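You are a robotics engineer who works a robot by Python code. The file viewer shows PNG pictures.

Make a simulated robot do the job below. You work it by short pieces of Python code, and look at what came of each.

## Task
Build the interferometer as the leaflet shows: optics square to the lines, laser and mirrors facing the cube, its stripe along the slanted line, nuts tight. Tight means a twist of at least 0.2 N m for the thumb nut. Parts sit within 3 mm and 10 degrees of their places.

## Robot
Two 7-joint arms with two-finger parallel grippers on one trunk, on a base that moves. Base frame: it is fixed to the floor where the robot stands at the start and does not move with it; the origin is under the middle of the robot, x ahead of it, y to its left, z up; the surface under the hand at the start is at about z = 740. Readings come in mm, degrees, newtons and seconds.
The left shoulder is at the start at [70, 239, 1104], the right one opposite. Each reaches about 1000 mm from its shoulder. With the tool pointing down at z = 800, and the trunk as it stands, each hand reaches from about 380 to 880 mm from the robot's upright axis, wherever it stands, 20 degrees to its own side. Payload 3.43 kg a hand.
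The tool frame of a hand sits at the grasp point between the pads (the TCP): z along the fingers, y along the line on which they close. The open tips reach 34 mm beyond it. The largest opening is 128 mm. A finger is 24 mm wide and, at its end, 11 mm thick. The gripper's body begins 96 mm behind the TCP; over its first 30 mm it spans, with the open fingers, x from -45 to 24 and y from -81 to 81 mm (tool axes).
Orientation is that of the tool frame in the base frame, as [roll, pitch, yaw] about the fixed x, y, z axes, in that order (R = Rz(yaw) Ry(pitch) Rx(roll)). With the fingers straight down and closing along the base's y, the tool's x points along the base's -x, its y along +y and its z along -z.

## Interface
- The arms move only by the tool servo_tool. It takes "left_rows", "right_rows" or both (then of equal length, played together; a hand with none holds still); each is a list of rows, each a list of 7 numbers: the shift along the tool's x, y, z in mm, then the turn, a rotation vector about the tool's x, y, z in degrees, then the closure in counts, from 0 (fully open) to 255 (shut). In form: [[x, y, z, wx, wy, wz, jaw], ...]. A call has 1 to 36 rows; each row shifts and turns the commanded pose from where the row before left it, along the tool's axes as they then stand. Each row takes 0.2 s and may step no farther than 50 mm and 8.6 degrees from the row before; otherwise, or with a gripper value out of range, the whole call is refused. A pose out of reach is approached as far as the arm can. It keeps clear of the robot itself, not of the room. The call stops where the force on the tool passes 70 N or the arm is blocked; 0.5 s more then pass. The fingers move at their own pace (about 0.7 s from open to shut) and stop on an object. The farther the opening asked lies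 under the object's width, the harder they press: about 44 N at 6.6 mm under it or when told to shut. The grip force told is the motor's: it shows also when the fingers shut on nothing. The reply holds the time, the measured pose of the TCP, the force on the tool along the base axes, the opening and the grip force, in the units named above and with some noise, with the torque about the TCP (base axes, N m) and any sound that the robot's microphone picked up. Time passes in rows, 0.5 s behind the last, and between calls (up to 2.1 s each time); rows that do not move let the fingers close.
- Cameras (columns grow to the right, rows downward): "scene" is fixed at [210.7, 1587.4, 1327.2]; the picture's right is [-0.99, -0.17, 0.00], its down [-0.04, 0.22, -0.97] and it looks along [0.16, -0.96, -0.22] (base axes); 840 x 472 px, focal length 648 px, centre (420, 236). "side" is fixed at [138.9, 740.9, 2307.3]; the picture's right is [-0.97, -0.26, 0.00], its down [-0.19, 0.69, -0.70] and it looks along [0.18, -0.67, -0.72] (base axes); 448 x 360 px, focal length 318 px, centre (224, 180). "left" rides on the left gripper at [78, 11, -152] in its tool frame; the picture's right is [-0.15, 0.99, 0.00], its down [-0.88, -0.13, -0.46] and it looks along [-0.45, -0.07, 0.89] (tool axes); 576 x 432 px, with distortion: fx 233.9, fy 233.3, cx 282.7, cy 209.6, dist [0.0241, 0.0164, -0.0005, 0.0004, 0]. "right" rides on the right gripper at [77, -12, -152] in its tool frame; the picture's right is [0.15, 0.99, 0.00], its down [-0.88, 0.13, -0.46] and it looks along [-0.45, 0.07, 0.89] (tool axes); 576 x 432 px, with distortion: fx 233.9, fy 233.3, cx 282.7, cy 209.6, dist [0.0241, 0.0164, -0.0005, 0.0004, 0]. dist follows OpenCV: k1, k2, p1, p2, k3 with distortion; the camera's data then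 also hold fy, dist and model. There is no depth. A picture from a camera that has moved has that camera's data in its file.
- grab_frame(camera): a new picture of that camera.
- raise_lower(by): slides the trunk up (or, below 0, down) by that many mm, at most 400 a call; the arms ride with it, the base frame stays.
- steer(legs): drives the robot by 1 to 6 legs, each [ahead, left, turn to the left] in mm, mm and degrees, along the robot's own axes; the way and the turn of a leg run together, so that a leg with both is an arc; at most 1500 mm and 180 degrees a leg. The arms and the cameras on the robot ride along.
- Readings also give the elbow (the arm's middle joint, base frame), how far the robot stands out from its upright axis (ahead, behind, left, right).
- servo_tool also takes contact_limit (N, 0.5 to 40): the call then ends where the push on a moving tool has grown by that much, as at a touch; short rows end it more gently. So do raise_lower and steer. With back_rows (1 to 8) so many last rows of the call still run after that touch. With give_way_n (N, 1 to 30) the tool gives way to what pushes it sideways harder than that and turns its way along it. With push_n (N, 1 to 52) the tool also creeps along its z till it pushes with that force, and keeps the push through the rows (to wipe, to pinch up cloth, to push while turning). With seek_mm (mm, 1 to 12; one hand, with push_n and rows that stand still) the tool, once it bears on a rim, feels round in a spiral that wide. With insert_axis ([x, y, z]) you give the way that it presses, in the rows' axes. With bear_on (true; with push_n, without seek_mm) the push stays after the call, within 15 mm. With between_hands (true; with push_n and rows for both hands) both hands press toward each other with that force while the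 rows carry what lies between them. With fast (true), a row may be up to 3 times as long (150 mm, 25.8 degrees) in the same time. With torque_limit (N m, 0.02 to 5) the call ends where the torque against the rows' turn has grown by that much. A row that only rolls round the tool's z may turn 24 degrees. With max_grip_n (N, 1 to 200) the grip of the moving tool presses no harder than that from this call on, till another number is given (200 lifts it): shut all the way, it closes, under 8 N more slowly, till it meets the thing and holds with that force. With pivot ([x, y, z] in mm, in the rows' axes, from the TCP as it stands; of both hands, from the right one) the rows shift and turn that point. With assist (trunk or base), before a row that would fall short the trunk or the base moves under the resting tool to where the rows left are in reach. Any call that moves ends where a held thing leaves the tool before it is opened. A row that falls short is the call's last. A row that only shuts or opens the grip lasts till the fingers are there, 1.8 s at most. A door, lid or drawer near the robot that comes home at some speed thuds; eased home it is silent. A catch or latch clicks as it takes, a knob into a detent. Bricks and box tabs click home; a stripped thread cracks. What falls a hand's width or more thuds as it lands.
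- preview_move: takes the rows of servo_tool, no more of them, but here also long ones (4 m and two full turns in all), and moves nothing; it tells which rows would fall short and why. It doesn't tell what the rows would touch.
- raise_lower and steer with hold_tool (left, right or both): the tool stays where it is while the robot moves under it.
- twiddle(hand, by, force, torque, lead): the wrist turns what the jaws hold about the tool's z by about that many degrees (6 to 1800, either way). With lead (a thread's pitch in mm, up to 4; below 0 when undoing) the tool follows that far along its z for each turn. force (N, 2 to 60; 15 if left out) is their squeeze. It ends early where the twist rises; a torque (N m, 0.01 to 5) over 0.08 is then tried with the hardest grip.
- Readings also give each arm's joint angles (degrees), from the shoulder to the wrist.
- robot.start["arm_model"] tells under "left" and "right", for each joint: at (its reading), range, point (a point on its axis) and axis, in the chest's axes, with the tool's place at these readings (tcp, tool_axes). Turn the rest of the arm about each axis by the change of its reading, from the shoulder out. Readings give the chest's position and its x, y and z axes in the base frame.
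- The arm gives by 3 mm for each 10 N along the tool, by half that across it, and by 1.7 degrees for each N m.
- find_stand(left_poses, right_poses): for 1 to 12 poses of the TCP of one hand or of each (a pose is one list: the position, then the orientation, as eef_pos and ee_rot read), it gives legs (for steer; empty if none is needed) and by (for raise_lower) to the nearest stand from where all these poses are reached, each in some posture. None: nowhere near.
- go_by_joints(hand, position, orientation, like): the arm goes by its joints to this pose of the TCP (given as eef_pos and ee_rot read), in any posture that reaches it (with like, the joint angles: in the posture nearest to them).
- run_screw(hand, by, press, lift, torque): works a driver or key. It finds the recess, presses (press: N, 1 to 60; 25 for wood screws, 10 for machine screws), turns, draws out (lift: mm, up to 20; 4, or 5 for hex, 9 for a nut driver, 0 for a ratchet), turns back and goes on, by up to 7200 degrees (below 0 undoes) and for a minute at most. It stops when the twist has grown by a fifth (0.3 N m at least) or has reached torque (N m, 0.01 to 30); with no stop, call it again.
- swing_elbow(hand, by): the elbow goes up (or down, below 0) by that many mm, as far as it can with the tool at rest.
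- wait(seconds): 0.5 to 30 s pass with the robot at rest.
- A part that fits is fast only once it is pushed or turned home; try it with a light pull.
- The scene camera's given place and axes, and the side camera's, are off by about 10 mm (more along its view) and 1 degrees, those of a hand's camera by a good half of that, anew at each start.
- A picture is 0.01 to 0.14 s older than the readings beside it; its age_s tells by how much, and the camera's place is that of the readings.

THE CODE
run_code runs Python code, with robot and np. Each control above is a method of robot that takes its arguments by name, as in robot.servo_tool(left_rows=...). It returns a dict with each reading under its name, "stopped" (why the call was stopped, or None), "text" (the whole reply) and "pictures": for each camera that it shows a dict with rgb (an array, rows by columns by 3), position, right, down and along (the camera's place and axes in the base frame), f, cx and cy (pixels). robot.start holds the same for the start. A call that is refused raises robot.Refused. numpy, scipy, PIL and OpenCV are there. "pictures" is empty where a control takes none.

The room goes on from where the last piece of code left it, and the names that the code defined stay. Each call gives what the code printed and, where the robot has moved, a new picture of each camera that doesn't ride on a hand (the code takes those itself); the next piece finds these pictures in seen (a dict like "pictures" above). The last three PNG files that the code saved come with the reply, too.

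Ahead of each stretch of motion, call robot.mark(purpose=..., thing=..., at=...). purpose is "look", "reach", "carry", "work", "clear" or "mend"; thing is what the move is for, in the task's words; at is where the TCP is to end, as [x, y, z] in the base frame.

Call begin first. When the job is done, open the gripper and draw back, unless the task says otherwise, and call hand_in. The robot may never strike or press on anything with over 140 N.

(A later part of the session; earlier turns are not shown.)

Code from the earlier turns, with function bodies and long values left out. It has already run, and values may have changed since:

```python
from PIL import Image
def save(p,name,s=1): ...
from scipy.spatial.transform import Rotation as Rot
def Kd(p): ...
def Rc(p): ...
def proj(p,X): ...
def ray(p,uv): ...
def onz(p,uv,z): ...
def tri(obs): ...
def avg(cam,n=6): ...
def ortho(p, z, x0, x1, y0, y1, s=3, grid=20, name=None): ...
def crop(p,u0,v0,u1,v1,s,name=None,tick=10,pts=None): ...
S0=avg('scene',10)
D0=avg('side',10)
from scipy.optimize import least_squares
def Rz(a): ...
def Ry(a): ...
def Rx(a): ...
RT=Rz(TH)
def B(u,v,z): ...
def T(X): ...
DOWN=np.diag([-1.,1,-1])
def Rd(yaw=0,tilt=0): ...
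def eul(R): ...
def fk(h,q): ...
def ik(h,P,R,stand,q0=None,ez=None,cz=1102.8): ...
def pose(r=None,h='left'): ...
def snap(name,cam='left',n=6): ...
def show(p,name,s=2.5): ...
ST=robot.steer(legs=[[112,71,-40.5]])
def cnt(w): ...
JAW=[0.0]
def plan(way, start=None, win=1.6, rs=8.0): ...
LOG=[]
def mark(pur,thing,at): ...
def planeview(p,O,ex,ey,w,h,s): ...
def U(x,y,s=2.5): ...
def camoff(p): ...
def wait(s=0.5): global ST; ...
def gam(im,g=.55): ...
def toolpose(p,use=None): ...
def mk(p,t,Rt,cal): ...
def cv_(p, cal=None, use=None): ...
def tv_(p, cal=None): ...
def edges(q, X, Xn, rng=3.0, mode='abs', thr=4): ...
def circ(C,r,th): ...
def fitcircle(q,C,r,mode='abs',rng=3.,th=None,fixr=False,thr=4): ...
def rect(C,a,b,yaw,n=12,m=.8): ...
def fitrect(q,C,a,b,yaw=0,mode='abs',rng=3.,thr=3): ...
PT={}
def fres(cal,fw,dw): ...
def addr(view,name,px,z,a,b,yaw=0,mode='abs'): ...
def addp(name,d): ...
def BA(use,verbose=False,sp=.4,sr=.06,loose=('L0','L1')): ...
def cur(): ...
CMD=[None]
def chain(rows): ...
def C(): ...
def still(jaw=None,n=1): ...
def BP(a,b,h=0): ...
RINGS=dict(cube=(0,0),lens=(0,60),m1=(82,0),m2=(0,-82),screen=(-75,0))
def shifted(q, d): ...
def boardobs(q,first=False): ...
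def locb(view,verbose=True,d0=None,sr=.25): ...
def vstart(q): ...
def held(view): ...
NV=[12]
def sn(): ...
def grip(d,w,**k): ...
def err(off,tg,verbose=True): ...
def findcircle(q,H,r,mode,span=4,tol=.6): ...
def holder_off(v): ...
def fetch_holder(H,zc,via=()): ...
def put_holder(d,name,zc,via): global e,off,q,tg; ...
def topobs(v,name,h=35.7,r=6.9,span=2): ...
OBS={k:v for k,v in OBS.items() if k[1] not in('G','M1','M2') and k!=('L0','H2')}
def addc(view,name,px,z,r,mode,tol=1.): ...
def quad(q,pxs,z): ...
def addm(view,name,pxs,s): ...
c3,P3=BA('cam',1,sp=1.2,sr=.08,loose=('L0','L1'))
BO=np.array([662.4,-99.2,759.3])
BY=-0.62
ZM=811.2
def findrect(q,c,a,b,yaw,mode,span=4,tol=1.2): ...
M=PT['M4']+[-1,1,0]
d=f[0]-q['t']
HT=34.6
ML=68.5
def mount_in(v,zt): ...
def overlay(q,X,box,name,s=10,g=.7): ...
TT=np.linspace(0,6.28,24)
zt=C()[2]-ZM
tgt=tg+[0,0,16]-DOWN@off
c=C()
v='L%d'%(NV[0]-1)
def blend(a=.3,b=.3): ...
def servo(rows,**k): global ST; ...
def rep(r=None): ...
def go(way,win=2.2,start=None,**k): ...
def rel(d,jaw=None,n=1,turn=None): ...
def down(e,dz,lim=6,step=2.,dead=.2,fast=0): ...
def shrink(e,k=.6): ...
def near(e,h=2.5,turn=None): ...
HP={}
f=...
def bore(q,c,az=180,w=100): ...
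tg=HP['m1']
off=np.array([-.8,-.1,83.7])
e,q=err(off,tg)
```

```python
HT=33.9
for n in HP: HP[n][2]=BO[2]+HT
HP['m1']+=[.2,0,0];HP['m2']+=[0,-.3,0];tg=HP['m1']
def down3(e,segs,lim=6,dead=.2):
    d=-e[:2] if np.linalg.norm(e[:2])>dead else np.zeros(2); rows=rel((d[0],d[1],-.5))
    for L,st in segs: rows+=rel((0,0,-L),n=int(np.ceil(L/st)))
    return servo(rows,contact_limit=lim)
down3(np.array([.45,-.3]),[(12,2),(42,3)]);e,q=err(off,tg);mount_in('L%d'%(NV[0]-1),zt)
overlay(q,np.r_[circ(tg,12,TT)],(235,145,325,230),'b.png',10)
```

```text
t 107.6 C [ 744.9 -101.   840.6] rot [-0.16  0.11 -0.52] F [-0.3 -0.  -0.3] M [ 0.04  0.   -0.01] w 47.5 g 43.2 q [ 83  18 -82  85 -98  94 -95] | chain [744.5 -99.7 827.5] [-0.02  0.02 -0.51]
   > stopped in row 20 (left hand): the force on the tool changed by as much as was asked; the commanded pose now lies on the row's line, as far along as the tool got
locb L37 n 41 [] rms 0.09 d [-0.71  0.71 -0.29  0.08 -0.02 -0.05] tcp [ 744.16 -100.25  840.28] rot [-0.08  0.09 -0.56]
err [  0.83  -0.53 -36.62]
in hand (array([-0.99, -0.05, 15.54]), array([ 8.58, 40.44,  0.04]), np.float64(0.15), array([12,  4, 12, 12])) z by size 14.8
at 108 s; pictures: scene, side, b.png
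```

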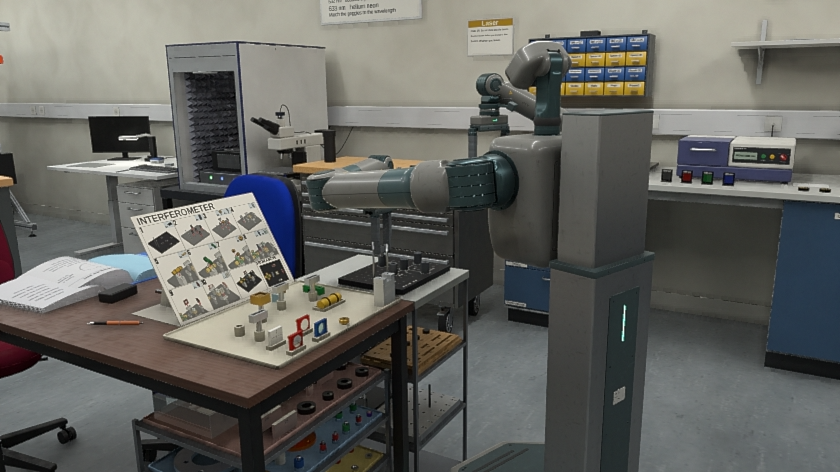

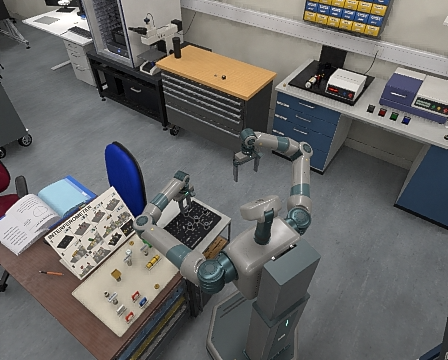

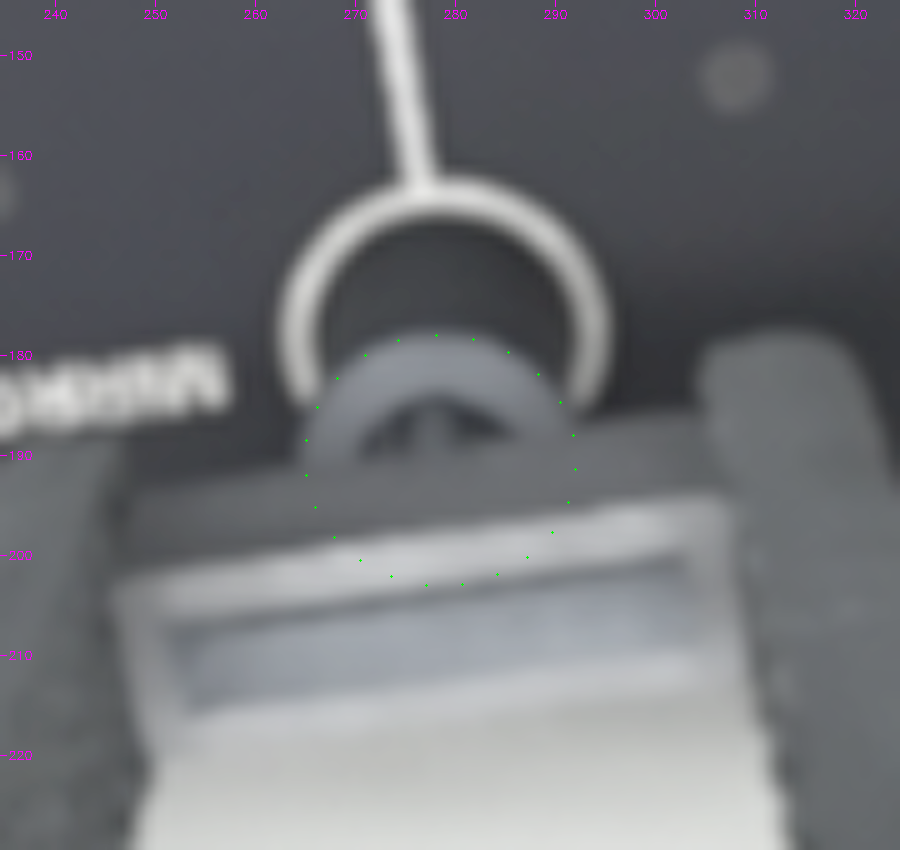

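```python
ZG=813.7
for v in('L3_2','L4b'):
    q=cv_(v); print(findrect(q,[761,425.5,ZG],35,35,0,'abs',2,2),findrect(q,[761,425.5,ZG],26,26,0,'abs',2,2))
M=np.array([760.5,425.7,ZG]);c=C()
mark('clear','mirror mount',(c[0],c[1],885)); servo(still(cnt(64)))
v=sn();q=locb(v);print(findrect(q,BP(82,0,65.8),8.4,40.3,0,-1,2),BP(82,0))
mark('reach','cube mount',(M[0],M[1],829))
go([((c[0],c[1],890),Rd(0),28),((M[0],M[1],885),Rd(0),48,cnt(56)),((M[0],M[1],832),Rd(0),22)])
v=sn();q=cv_(v);f=findrect(q,M,35,35,0,'abs',4,2);g=findrect(q,M,26,26,0,'abs',4,2);print(v,f,g,f[0]-q['t']);show(q,'a.png',2)
overlay(q,rect(f[0],*f[1])[0],(225,150,335,240),'b.png',10,1)
```

```text
(array([761.92, 425.13, 813.7 ]), array([35.55, 36.25,  0.26]), np.float64(0.25), array([12, 12, 12, 12])) (array([761.25, 425.46, 813.7 ]), array([25.31, 26.55,  0.52]), np.float64(0.21), array([ 9, 12, 12, 12]))
(array([761.66, 425.79, 813.7 ]), array([36.07, 34.98,  0.26]), np.float64(0.13), array([12,  0, 10, 12])) (array([761.48, 426.52, 813.7 ]), array([26.46, 26.24,  0.1 ]), np.float64(0.14), array([12, 12, 12, 12]))
t 107.9 C [ 744.7 -100.7  840.4] rot [-0.1   0.11 -0.52] F [ 0.5 -0.3 -0.2] M [-0.03 -0.01  0.  ] w 63.6 g 0.1 q [ 83  18 -82  85 -98  94 -95] | chain [ 744.9 -101.   840.6] [-0.05  0.04 -0.51]
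   > left_mean force: [-0.19, 0.82, 0.98]
locb L38 n 39 [] rms 0.09 d [-0.68  0.63 -0.23  0.07 -0.05 -0.05] tcp [ 744.03 -100.03  840.14] rot [-0.03  0.06 -0.56]
(array([744.28, -99.87, 825.1 ]), array([ 8.48, 40.51, -0.24]), np.float64(0.09), array([12, 12, 12, 12])) [ 744.4  -100.09  759.3 ]
aim [760.5 425.7 832. ]
t 112.6 C [759.4 427.6 832.7] rot [ 0.01  0.14 -0.09] F [-0.4 -0.1  1. ] M [-0.02  0.    0.02] w 57.6 g 0.1 q [  75   81  -78  105  -93   88 -136] | chain [760.5 425.7 832. ] [-0.  0. -0.]
L39 (array([761.53, 426.06, 813.7 ]), array([34.74, 36.03,  0.17]), np.float64(0.12), array([12, 12, 12, 12])) (array([756.19, 425.94, 813.7 ]), array([24.05, 26.21, -0.04]), np.float64(0.15), array([12, 11, 12, 11])) [  2.15  -1.49 -19.01]
at 113 s; pictures: scene, side, a.png, b.png
```

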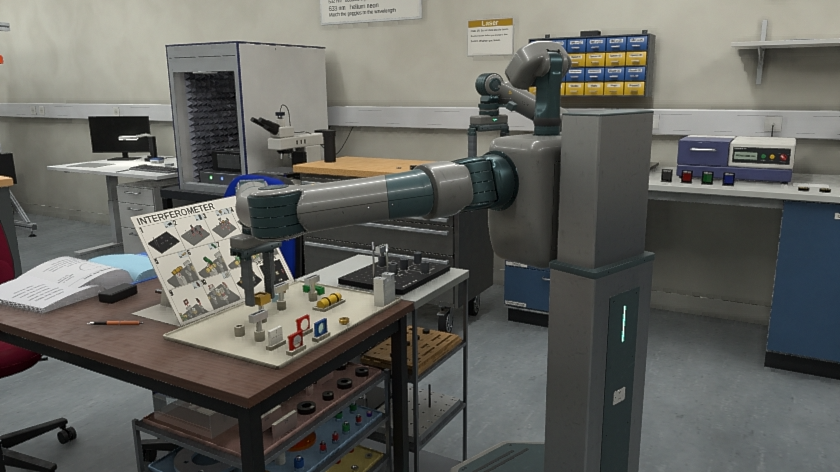

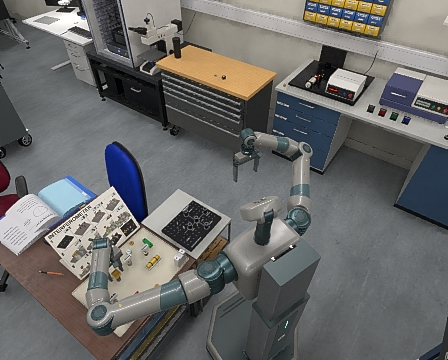

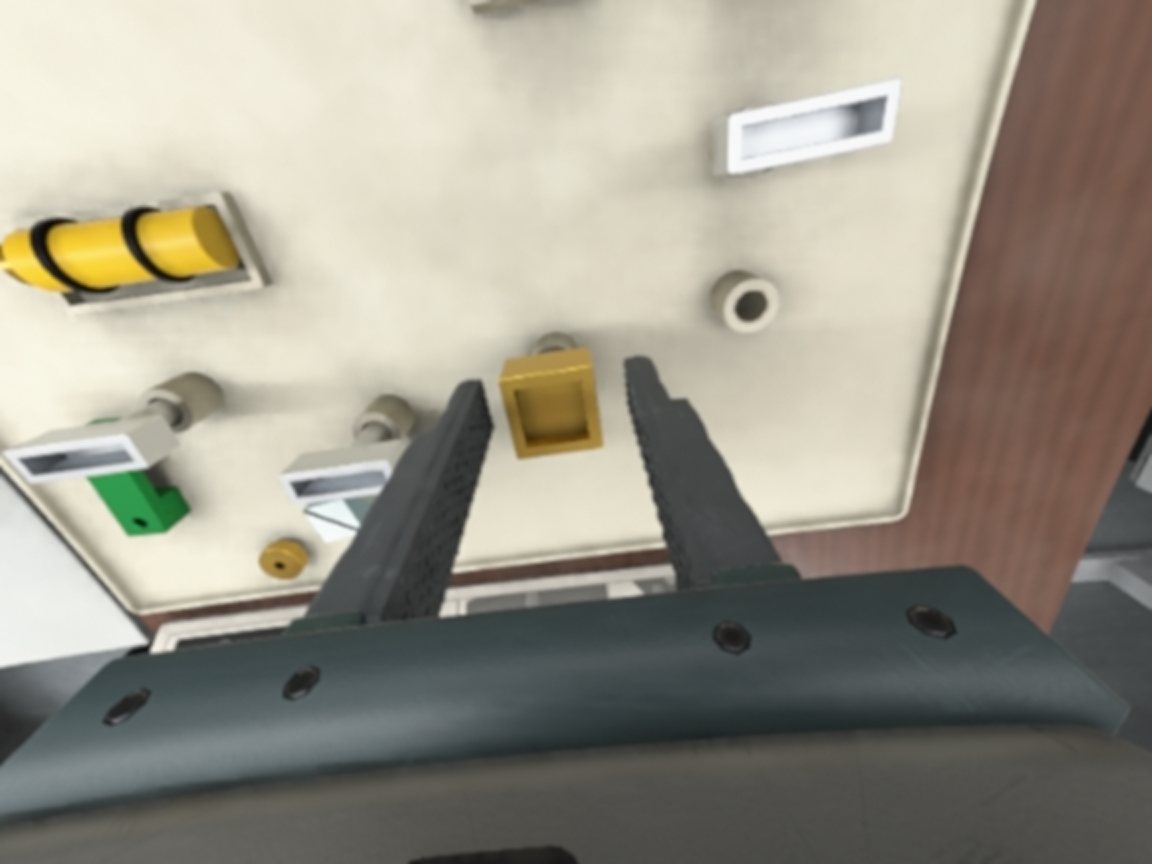

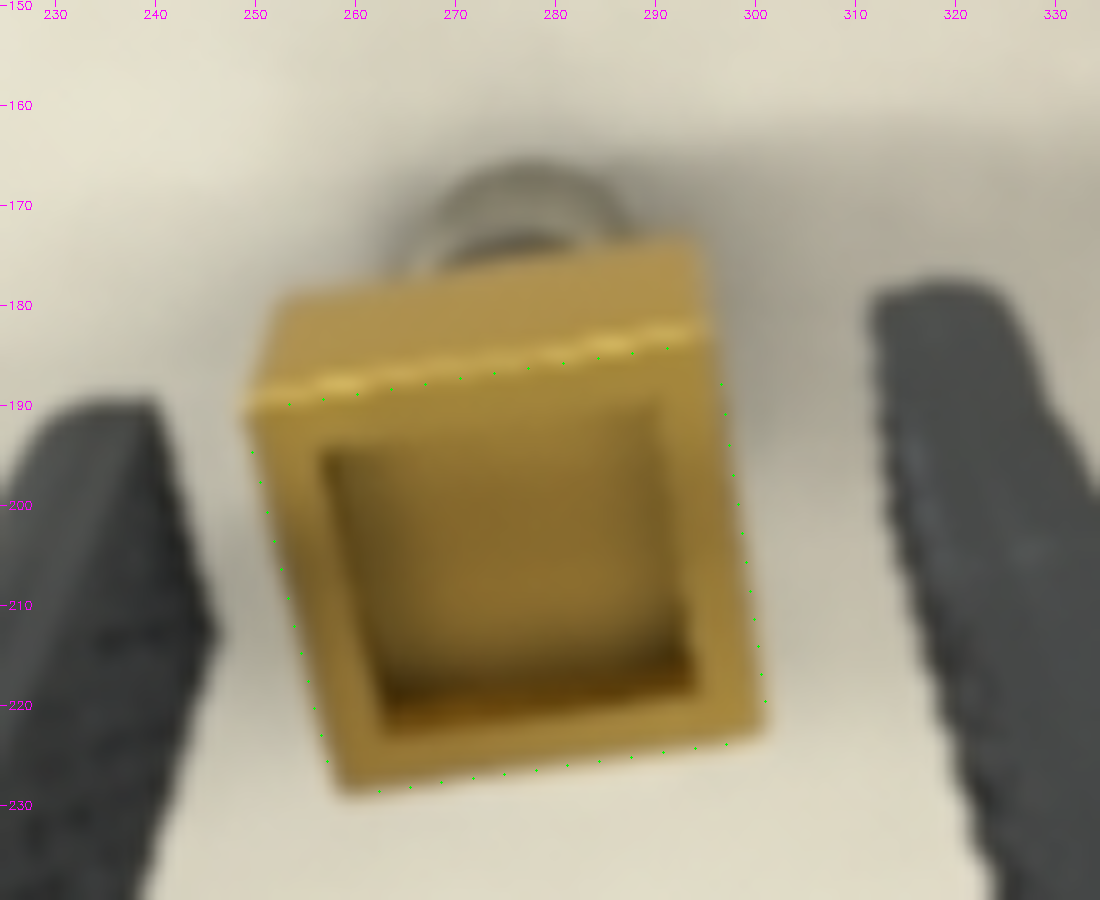

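```python
def fitline(q,P0,P1,nrm,mode='abs',rng=3,n=15,thr=3):
    X=np.linspace(P0,P1,n); D=(X[1]-X[0])*.01; nrm=np.array(nrm,float); s=0.
    for it in range(3):
        m,nn,ok=edges(q,X+s*nrm,X+s*nrm+D,rng if it==0 else 1.5,mode,thr)
        if ok.sum()<4: return None
        r=least_squares(lambda x:((proj(q,X+x[0]*nrm)-m)*nn).sum(1)[ok],[s],loss='soft_l1',f_scale=.2); s=r.x[0]
    return round(s,2),round(r.fun.std(),2),int(ok.sum())
def gold_in(v,zt):
    t=tv_(v); a=fitline(t,[-18,-12,zt],[-18,12,zt],[1,0,0]); b=fitline(t,[18,-12,zt+20],[18,12,zt+20],[1,0,0]); print('gold far top, near bottom',a,b); return a[0]
grip((1.1,-1.1,-3),48)
v=sn(); zt=C()[2]-ZG; x=gold_in(v,zt); assert 33<ST['left_grip_width']<38
off=np.array([x,-.1,zt+70.6]);tg=HP['cube'];tgt=tg+[0,0,14]-DOWN@off;c=C()
mark('carry','cube mount',tgt-[0,0,50])
go([((c[0],c[1],922),Rd(0),28),((755,15,935),Rd(BY),48),((tgt[0],tgt[1],932),Rd(BY),42),(tgt,Rd(BY),16)])
e,q=err(off,tg);v='L%d'%(NV[0]-1);gold_in(v,zt);show(q,'a.png',2);print(off)
overlay(q,np.r_[circ(tg,6.9,TT),circ(tg,12,TT),circ(q['t']+q['Rt']@off,6,TT)],(235,145,325,235),'b.png',12)
```

```text
t 114.0 C [760.6 425.4 829.5] rot [-0.04  0.24 -0.13] F [-0.5 -0.6  1.1] M [ 0.06  0.01 -0.01] w 35.8 g 44.2 q [  75   80  -78  104  -93   88 -137] | chain [761.3 425.2 829.2] [ 0.    0.03 -0.02]
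   > left_mean force: [-0.34, 0.36, 0.75]
gold far top, near bottom (np.float64(-0.82), np.float64(0.1), 15) (np.float64(-0.2), np.float64(0.18), 15)
aim [662.22 -98.96 893.58]
t 117.9 C [675.3 -82.7 929.3] rot [ 0.12 -0.37 -0.37] F [ 0.3 -0.5  0.1] M [-0.01  0.03  0.01] w 0.0 g 33.7 q [ 91  21 -82 100 -88  98 -82] | chain [662.2 -99.  893.6] [ 0.    0.   -0.62]
   > stopped in row 17 (left hand): the held thing left the tool; the commanded pose is now the measured one
locb L41 n 40 ['m2'] rms 0.1 d [ 0.13 -0.38  0.24 -0.03 -0.12 -0.05] tcp [675.42 -83.04 929.52] rot [ 0.09 -0.49 -0.42]
err [13.94 16.04 49.95]
gold far top, near bottom None None
Traceback (most recent call last):
  File "code41", line 16, in <module>
    e,q=err(off,tg);v='L%d'%(NV[0]-1);gold_in(v,zt);show(q,'a.png',2);print(off)
                                      ~~~~~~~^^^^^^
  File "code41", line 10, in gold_in
    t=tv_(v); a=fitline(t,[-18,-12,zt],[-18,12,zt],[1,0,0]); b=fitline(t,[18,-12,zt+20],[18,12,zt+20],[1,0,0]); print('gold far top, near bottom',a,b); return a[0]
                                                                                                                                                               ~^^^
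TypeError: 'NoneType' object is not subscriptable
at 118 s; pictures: scene, side
```

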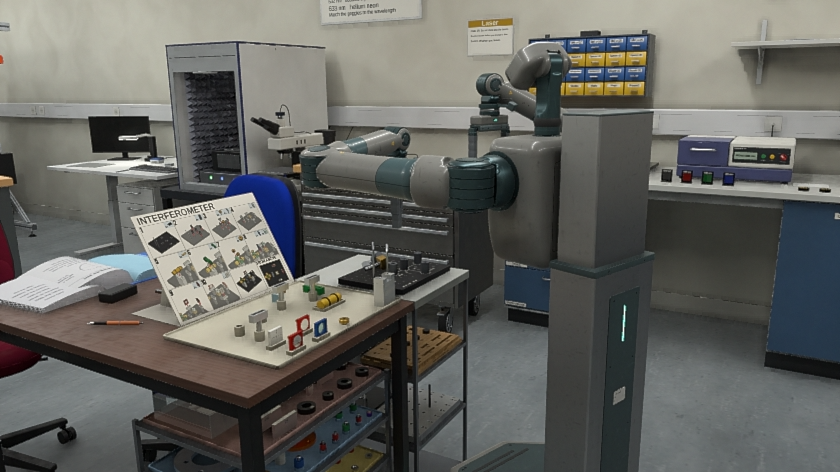

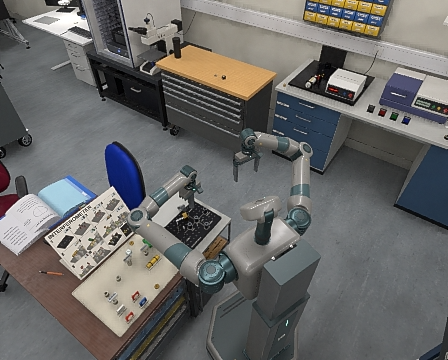

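```python
print(ST['text'])
v=sn();q=locb(v);show(q,'a.png',2.5)
crop(avg('scene'),335,225,445,300,12,'b.png')
show(snap('R2','right'),'c.png',2.5)
```

```text
time_s: 117.9
left_eef_pos: [602.6, -315.5, 929.7]
left_ee_rot: [179.9, 0.4, 159.2]
left_ft_force: [0.1, -0.6, 0.1]
left_torque: [0.0, 0.03, 0.01]
left_grip_width: 0.0
left_grasp_force: 33.7
left_joint angles: [91.4, 20.9, -82.0, 99.5, -87.8, 98.2, -82.2]
left_elbow: [731.0, -1.3, 1117.4]
right_eef_pos: [336.6, -494.5, 1082.3]
right_ee_rot: [-180.0, 0.0, 140.0]
right_ft_force: [-0.3, -0.4, 0.1]
right_torque: [-0.02, 0.0, -0.01]
right_grip_width: 128.0
right_grasp_force: 0.1
right_joint angles: [99.4, 48.7, -65.9, 114.8, -69.9, 114.9, -108.0]
right_elbow: [63.9, -622.3, 1165.8]
left joints allow a turn about the tool's z of: [90.0, -250.0]
trunk travel left (down, up): [-584.0, 356.0]
robot x, y, heading: [130.8, 27.9, -39.7]
stands out: [631.0, 299.0, 429.0, 623.0]
chest position: [132.0, 24.8, 1103.5]
chest axes: [[0.7661, -0.6427, -0.0042], [0.6427, 0.7661, 0.0007], [0.0028, -0.0033, 1.0]]
stopped in row 17 (left hand): the held thing left the tool; the commanded pose is now the measured one
locb L42 n 40 ['m2'] rms 0.11 d [ 0.11 -0.43  0.26 -0.02 -0.13 -0.05] tcp [675.4  -83.1  929.54] rot [ 0.1  -0.49 -0.42]
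at 118 s; pictures: a.png, b.png, c.png
```

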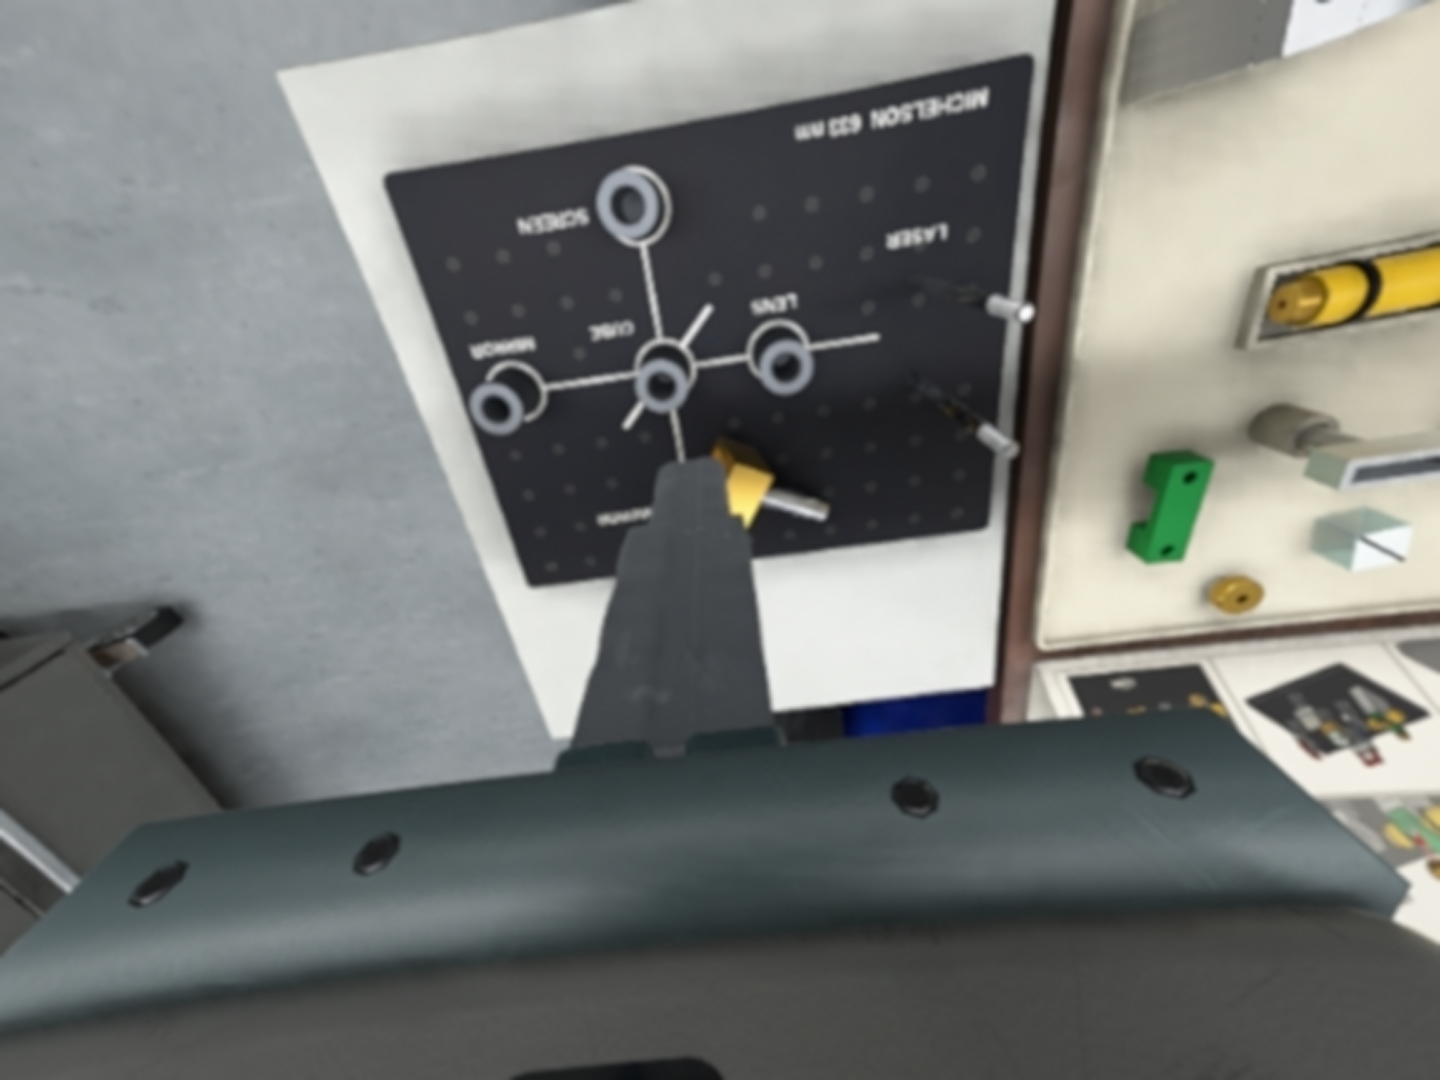

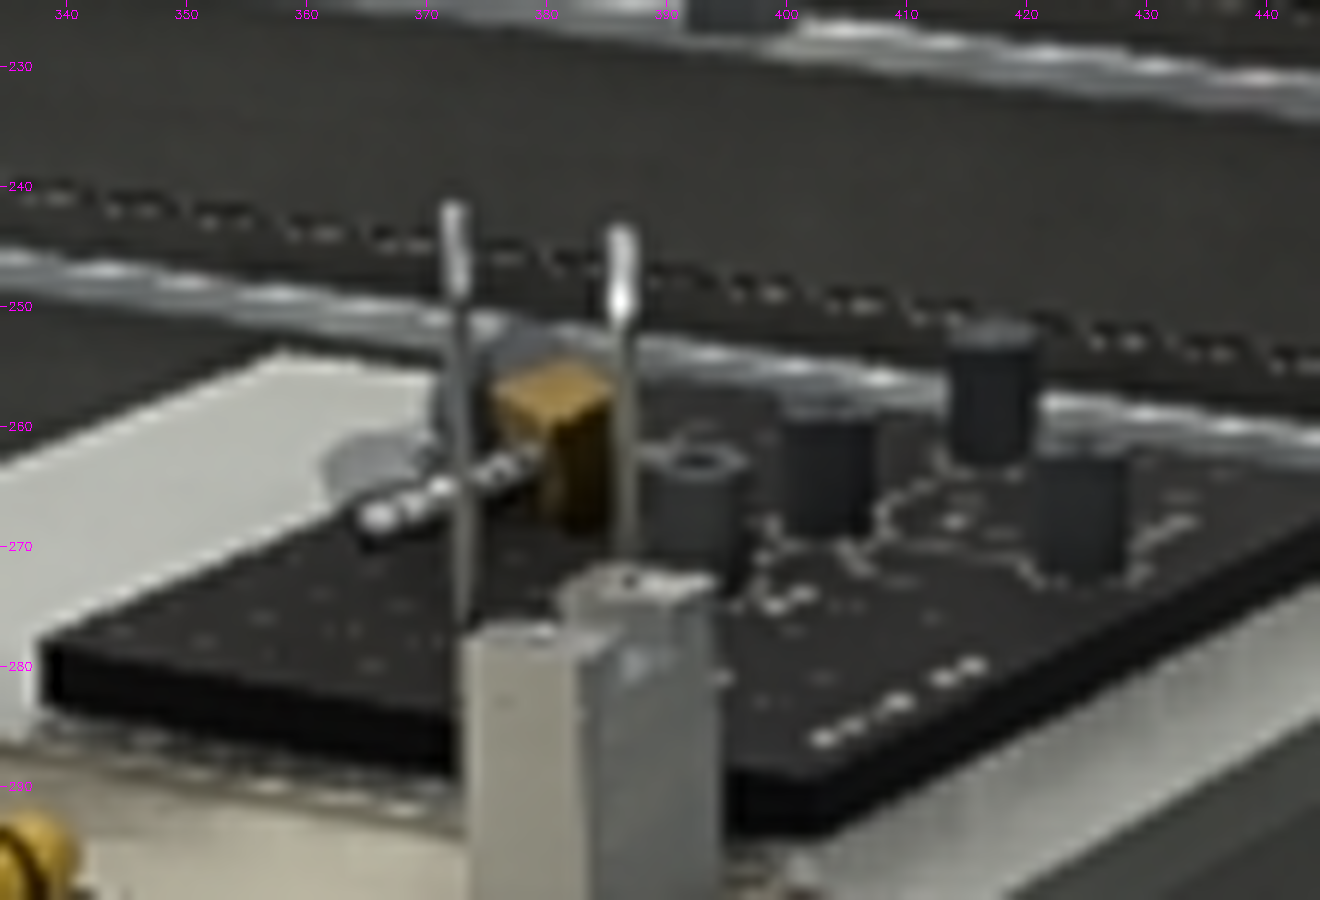

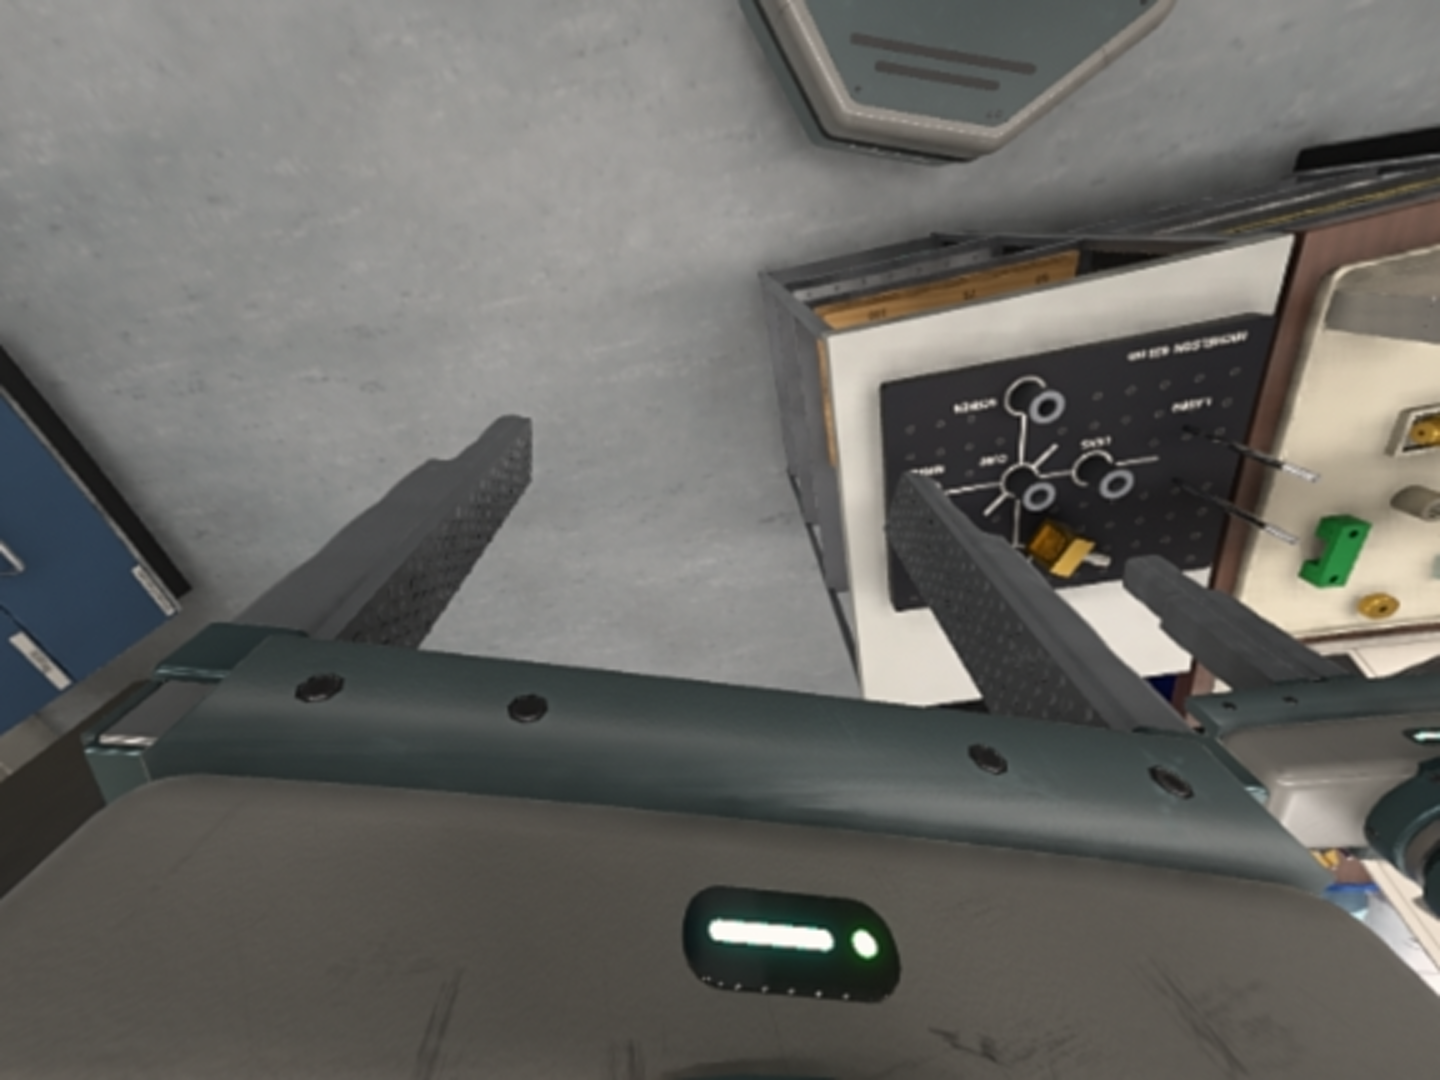

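```python
mark('mend','cube mount',C()); servo(still(0)+still(0,2))
v=sn();q=locb(v);show(q,'a.png',2.5)
crop(avg('scene'),335,225,445,300,12,'b.png')
Image.fromarray(gam(crop(q,220,140,360,290,8),.7)).save('c.png')
```

```text
t 120.2 C [675.7 -82.3 929. ] rot [ 0.1  -0.32 -0.4 ] F [-0.6  0.7 -0.3] M [-0.02  0.02  0.02] w 127.9 g 0.2 q [ 91  21 -82 100 -88  98 -82] | chain [675.3 -82.7 929.3] [ 0.12 -0.37 -0.37]
   > left_mean force: [-0.11, -0.11, 0.08]
locb L43 n 37 ['m2'] rms 0.08 d [ 0.17  0.78 -0.16  0.08 -0.01 -0.02] tcp [675.84 -81.57 928.86] rot [ 0.19 -0.33 -0.42]
at 120 s; pictures: scene, side, a.png, b.png, c.png
```

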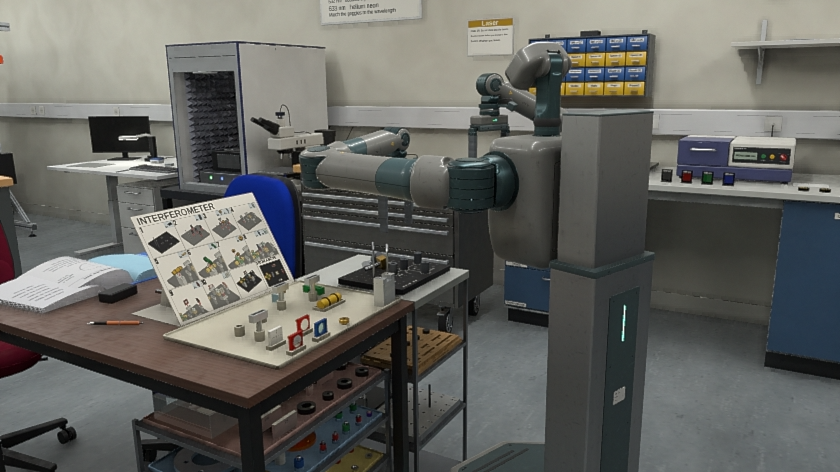

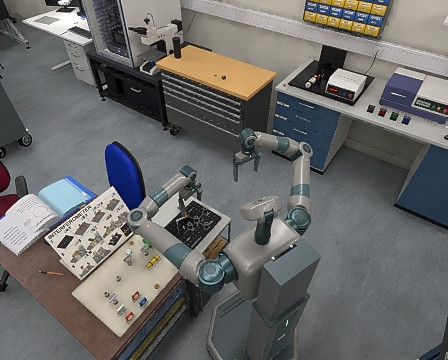

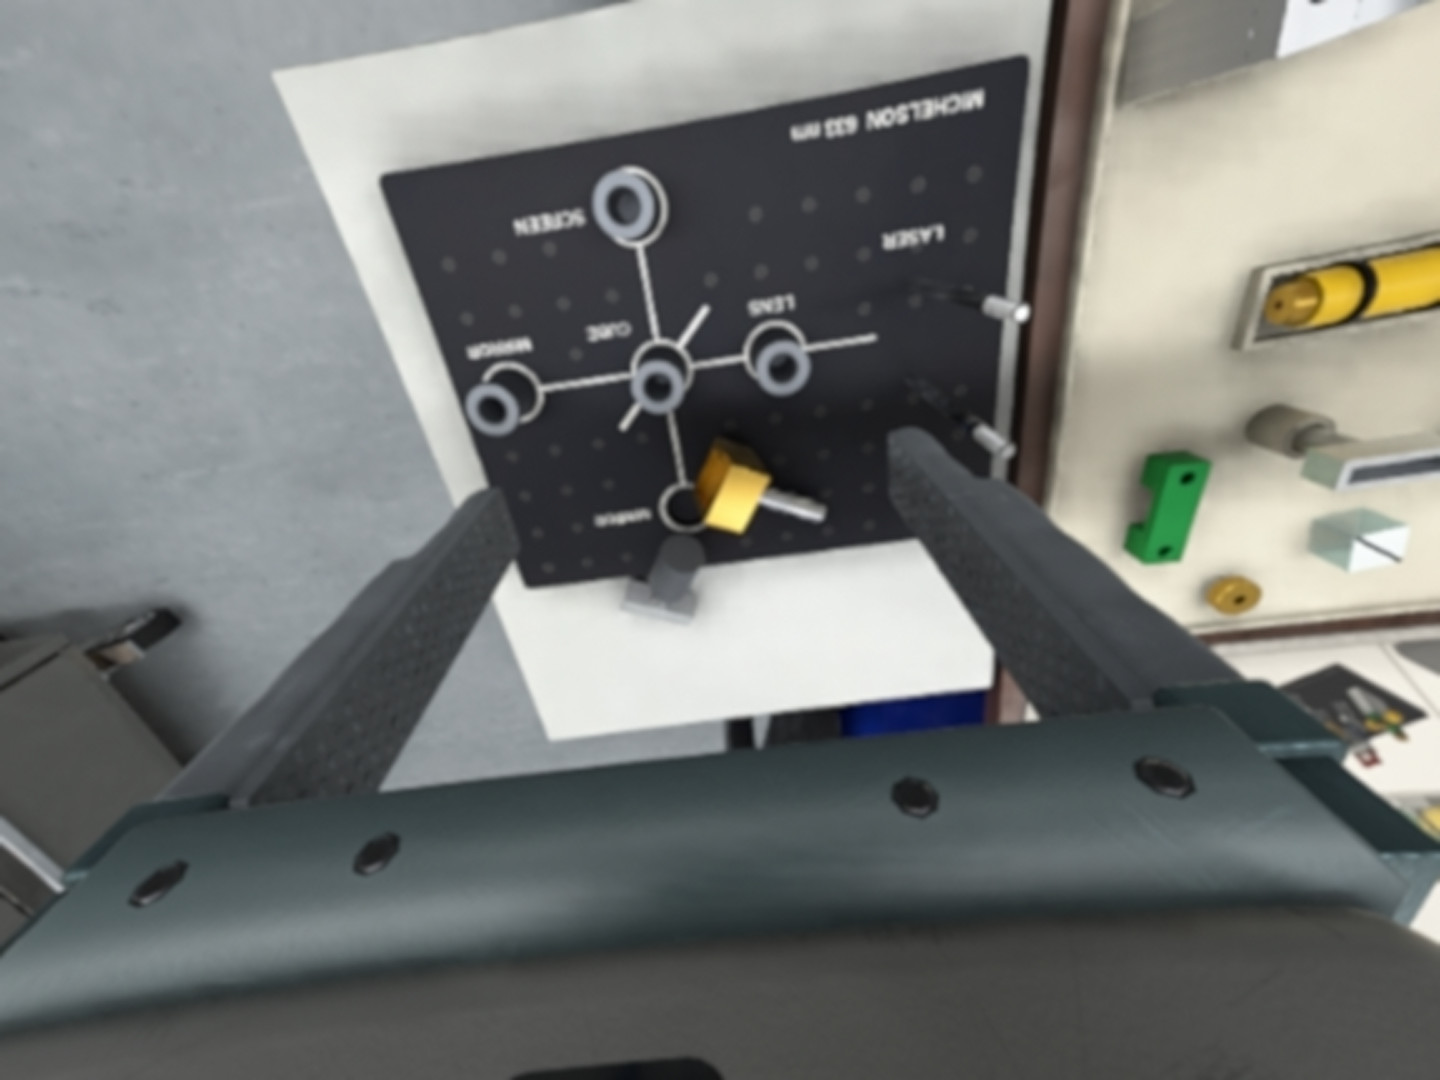

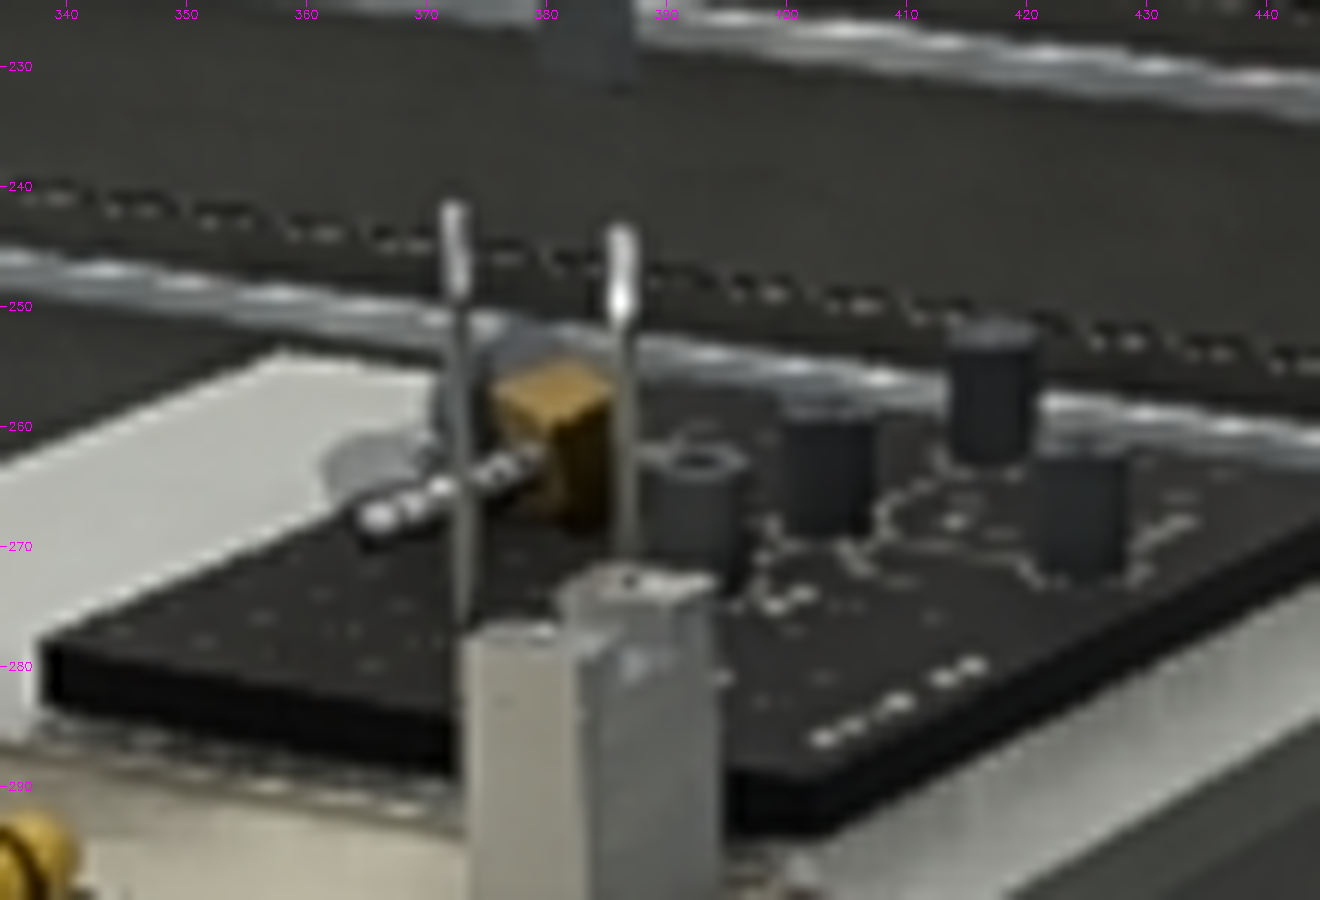

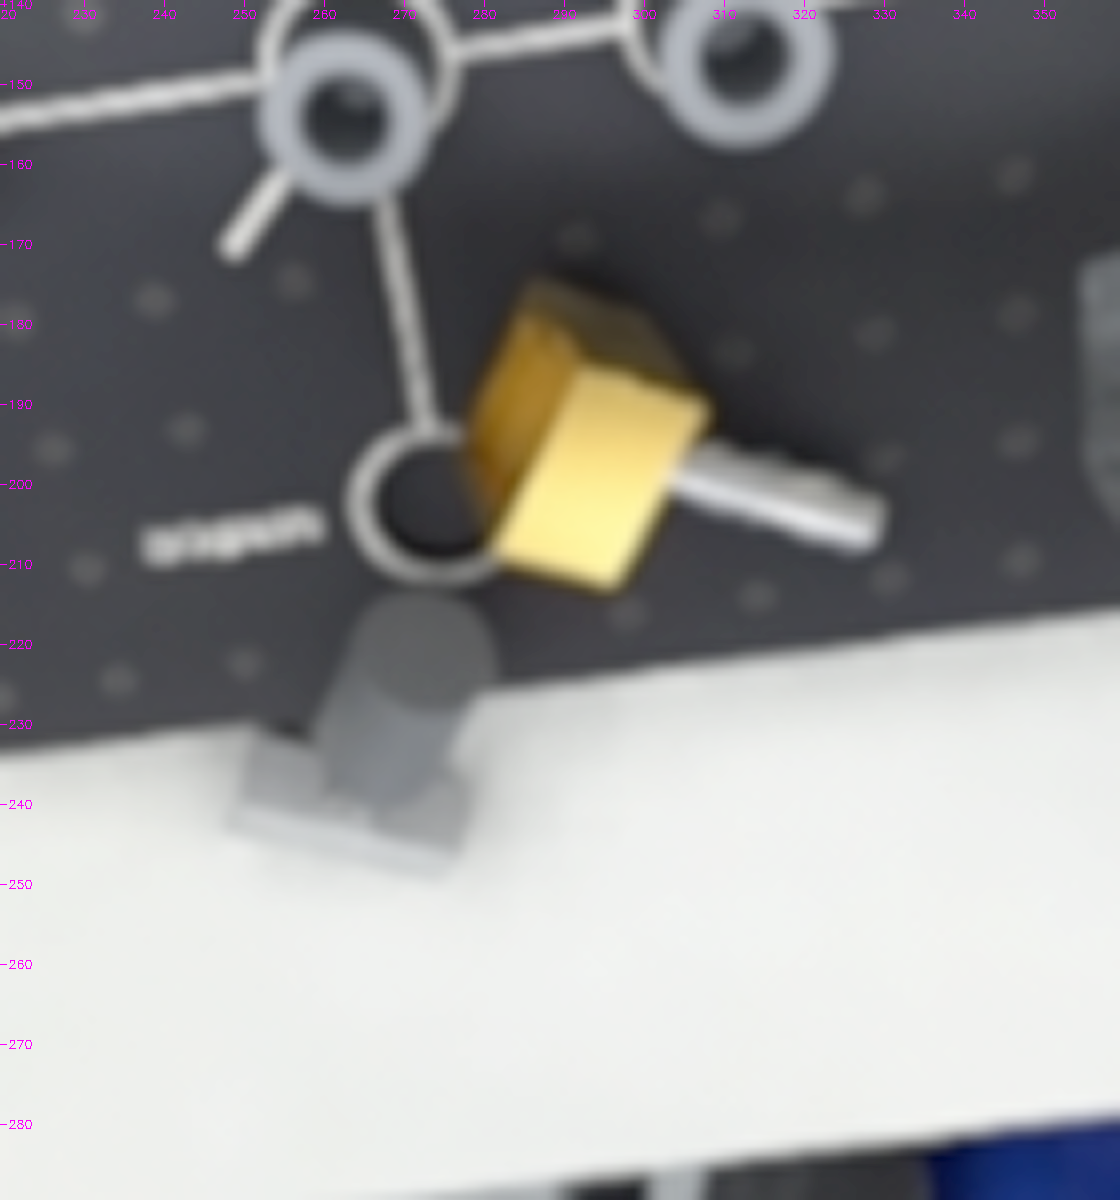

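```python
def frame(az,el,roll=0):
    # part frame: z = its up axis, y = level axis
    return Rz(az)@Ry(90-el)@Rz(roll)
def cpx(x,y,u0=220,v0=140,s=8): return np.array([u0+x/s-.5,v0+y/s-.5])
q=locb('L43',0)
def goldpts(x):
    u,v_,az,H=x; L=70.6-H; el=np.degrees(np.arctan(12/L)); F=frame(az,el)
    O=np.array([u,v_,0.]); O[2]=BO[2]-(F@[18,0,-H])[2]
    return O,F,O+np.array([[-18,-18,0],[-18,-18,-H],[-18,18,-H],[-18,18,0],[18,-18,0],[0,0,-70.6]])@F.T
ob=np.array([cpx(578,368),cpx(712,405),cpx(617,592),cpx(489,560),cpx(537,277),cpx(875,527)])
s=least_squares(lambda x:(proj(q,goldpts(x)[2])-ob).ravel(),[725,-75,240,21]);print(s.x,s.fun)
GO,GF,X=goldpts(s.x);print(GO,GF,X)
def boxedges(O,F,a,b,z0,z1,n=6):
    P=[];c=[(-a,-b),(a,-b),(a,b),(-a,b)]
    for i in range(4):
        p,r=c[i],c[(i+1)%4]
        P+=[np.linspace((*p,z0),(*r,z0),n),np.linspace((*p,z1),(*r,z1),n),np.linspace((*p,z0),(*p,z1),n)]
    return O+np.vstack(P)@F.T
def ring(O,F,r,z): return O+circ([0,0,z],r,TT)@F.T
def asm(O,F,ex=0): return np.r_[ring(O,F,12,0),ring(O,F,12,42),boxedges(O,F,8,24,56+ex,74+ex)]
def ares(x):
    O=x[:3];F=frame(x[3],x[4]);ex=x[5]
    P=O+np.array([[0,0,0],[-8,-24,74+ex],[-8,24,74+ex],[-8,-24,56+ex],[-8,24,56+ex],[8,-24,56+ex],[8,24,56+ex]])@F.T
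    o=np.array([cpx(421,651),cpx(220,830),cpx(452,883),cpx(233,800),cpx(464,853),cpx(250,728),cpx(476,778)])
    return np.r_[(proj(q,P)-o).ravel(),(O+F@[8,0,74+ex])[2]-740,.3*ex]
s=least_squares(ares,[770,-100,780,-20,-25,0]);print(s.x,s.fun);AO=s.x[:3];AF=frame(*s.x[3:5])
overlay(q,np.r_[asm(AO,AF,s.x[5]),boxedges(GO,GF,18,18,0,-21),ring(GO,GF,6,-70.6)],(235,165,340,260),'a.png',12)
print(AO+AF@[12,0,0],AO+AF@[12,0,42])
print('chair',T(tri([(S0,(262,175)),(D0,(118,145))])[0]))
STAND=[130.8,27.9,-39.9]
def chk(P,R,ez=1117):
    qq,e,pts=ik('left',B(*P),R,STAND,q0=ST['left_joint angles'],ez=ez);print(np.round(P),qq.round(),round(e,1),'elbow',T(pts[3]).round(),'wrist',T(pts[5]).round())
```

```text
[719.27 -81.84 237.62  22.08] [ 1.4   0.56 -0.41  0.5  -0.24 -0.32  1.23 -0.03 -0.3   0.29 -1.96 -1.42]
[719.27 -81.84 782.07] [[-0.13  0.84 -0.52]
 [-0.2  -0.54 -0.82]
 [-0.97  0.    0.24]] [[706.38 -68.56 799.55]
 [717.86 -50.45 794.25]
 [748.26 -69.73 794.25]
 [736.79 -87.83 799.55]
 [701.75 -75.86 764.6 ]
 [755.97 -23.96 765.12]]
[ 761.19 -106.53  783.18  -25.51  -28.71    1.15] [-0.43  0.12  0.41  0.32 -0.73  0.18  0.22 -0.53  0.25 -0.35  0.19 -0.16  0.13  0.39  0.06  0.35]
[ 755.98 -104.05  772.66] [ 789.23 -119.91  752.48]
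chair [1287.   -125.3  1032.62]
at 120 s; pictures: a.png
```

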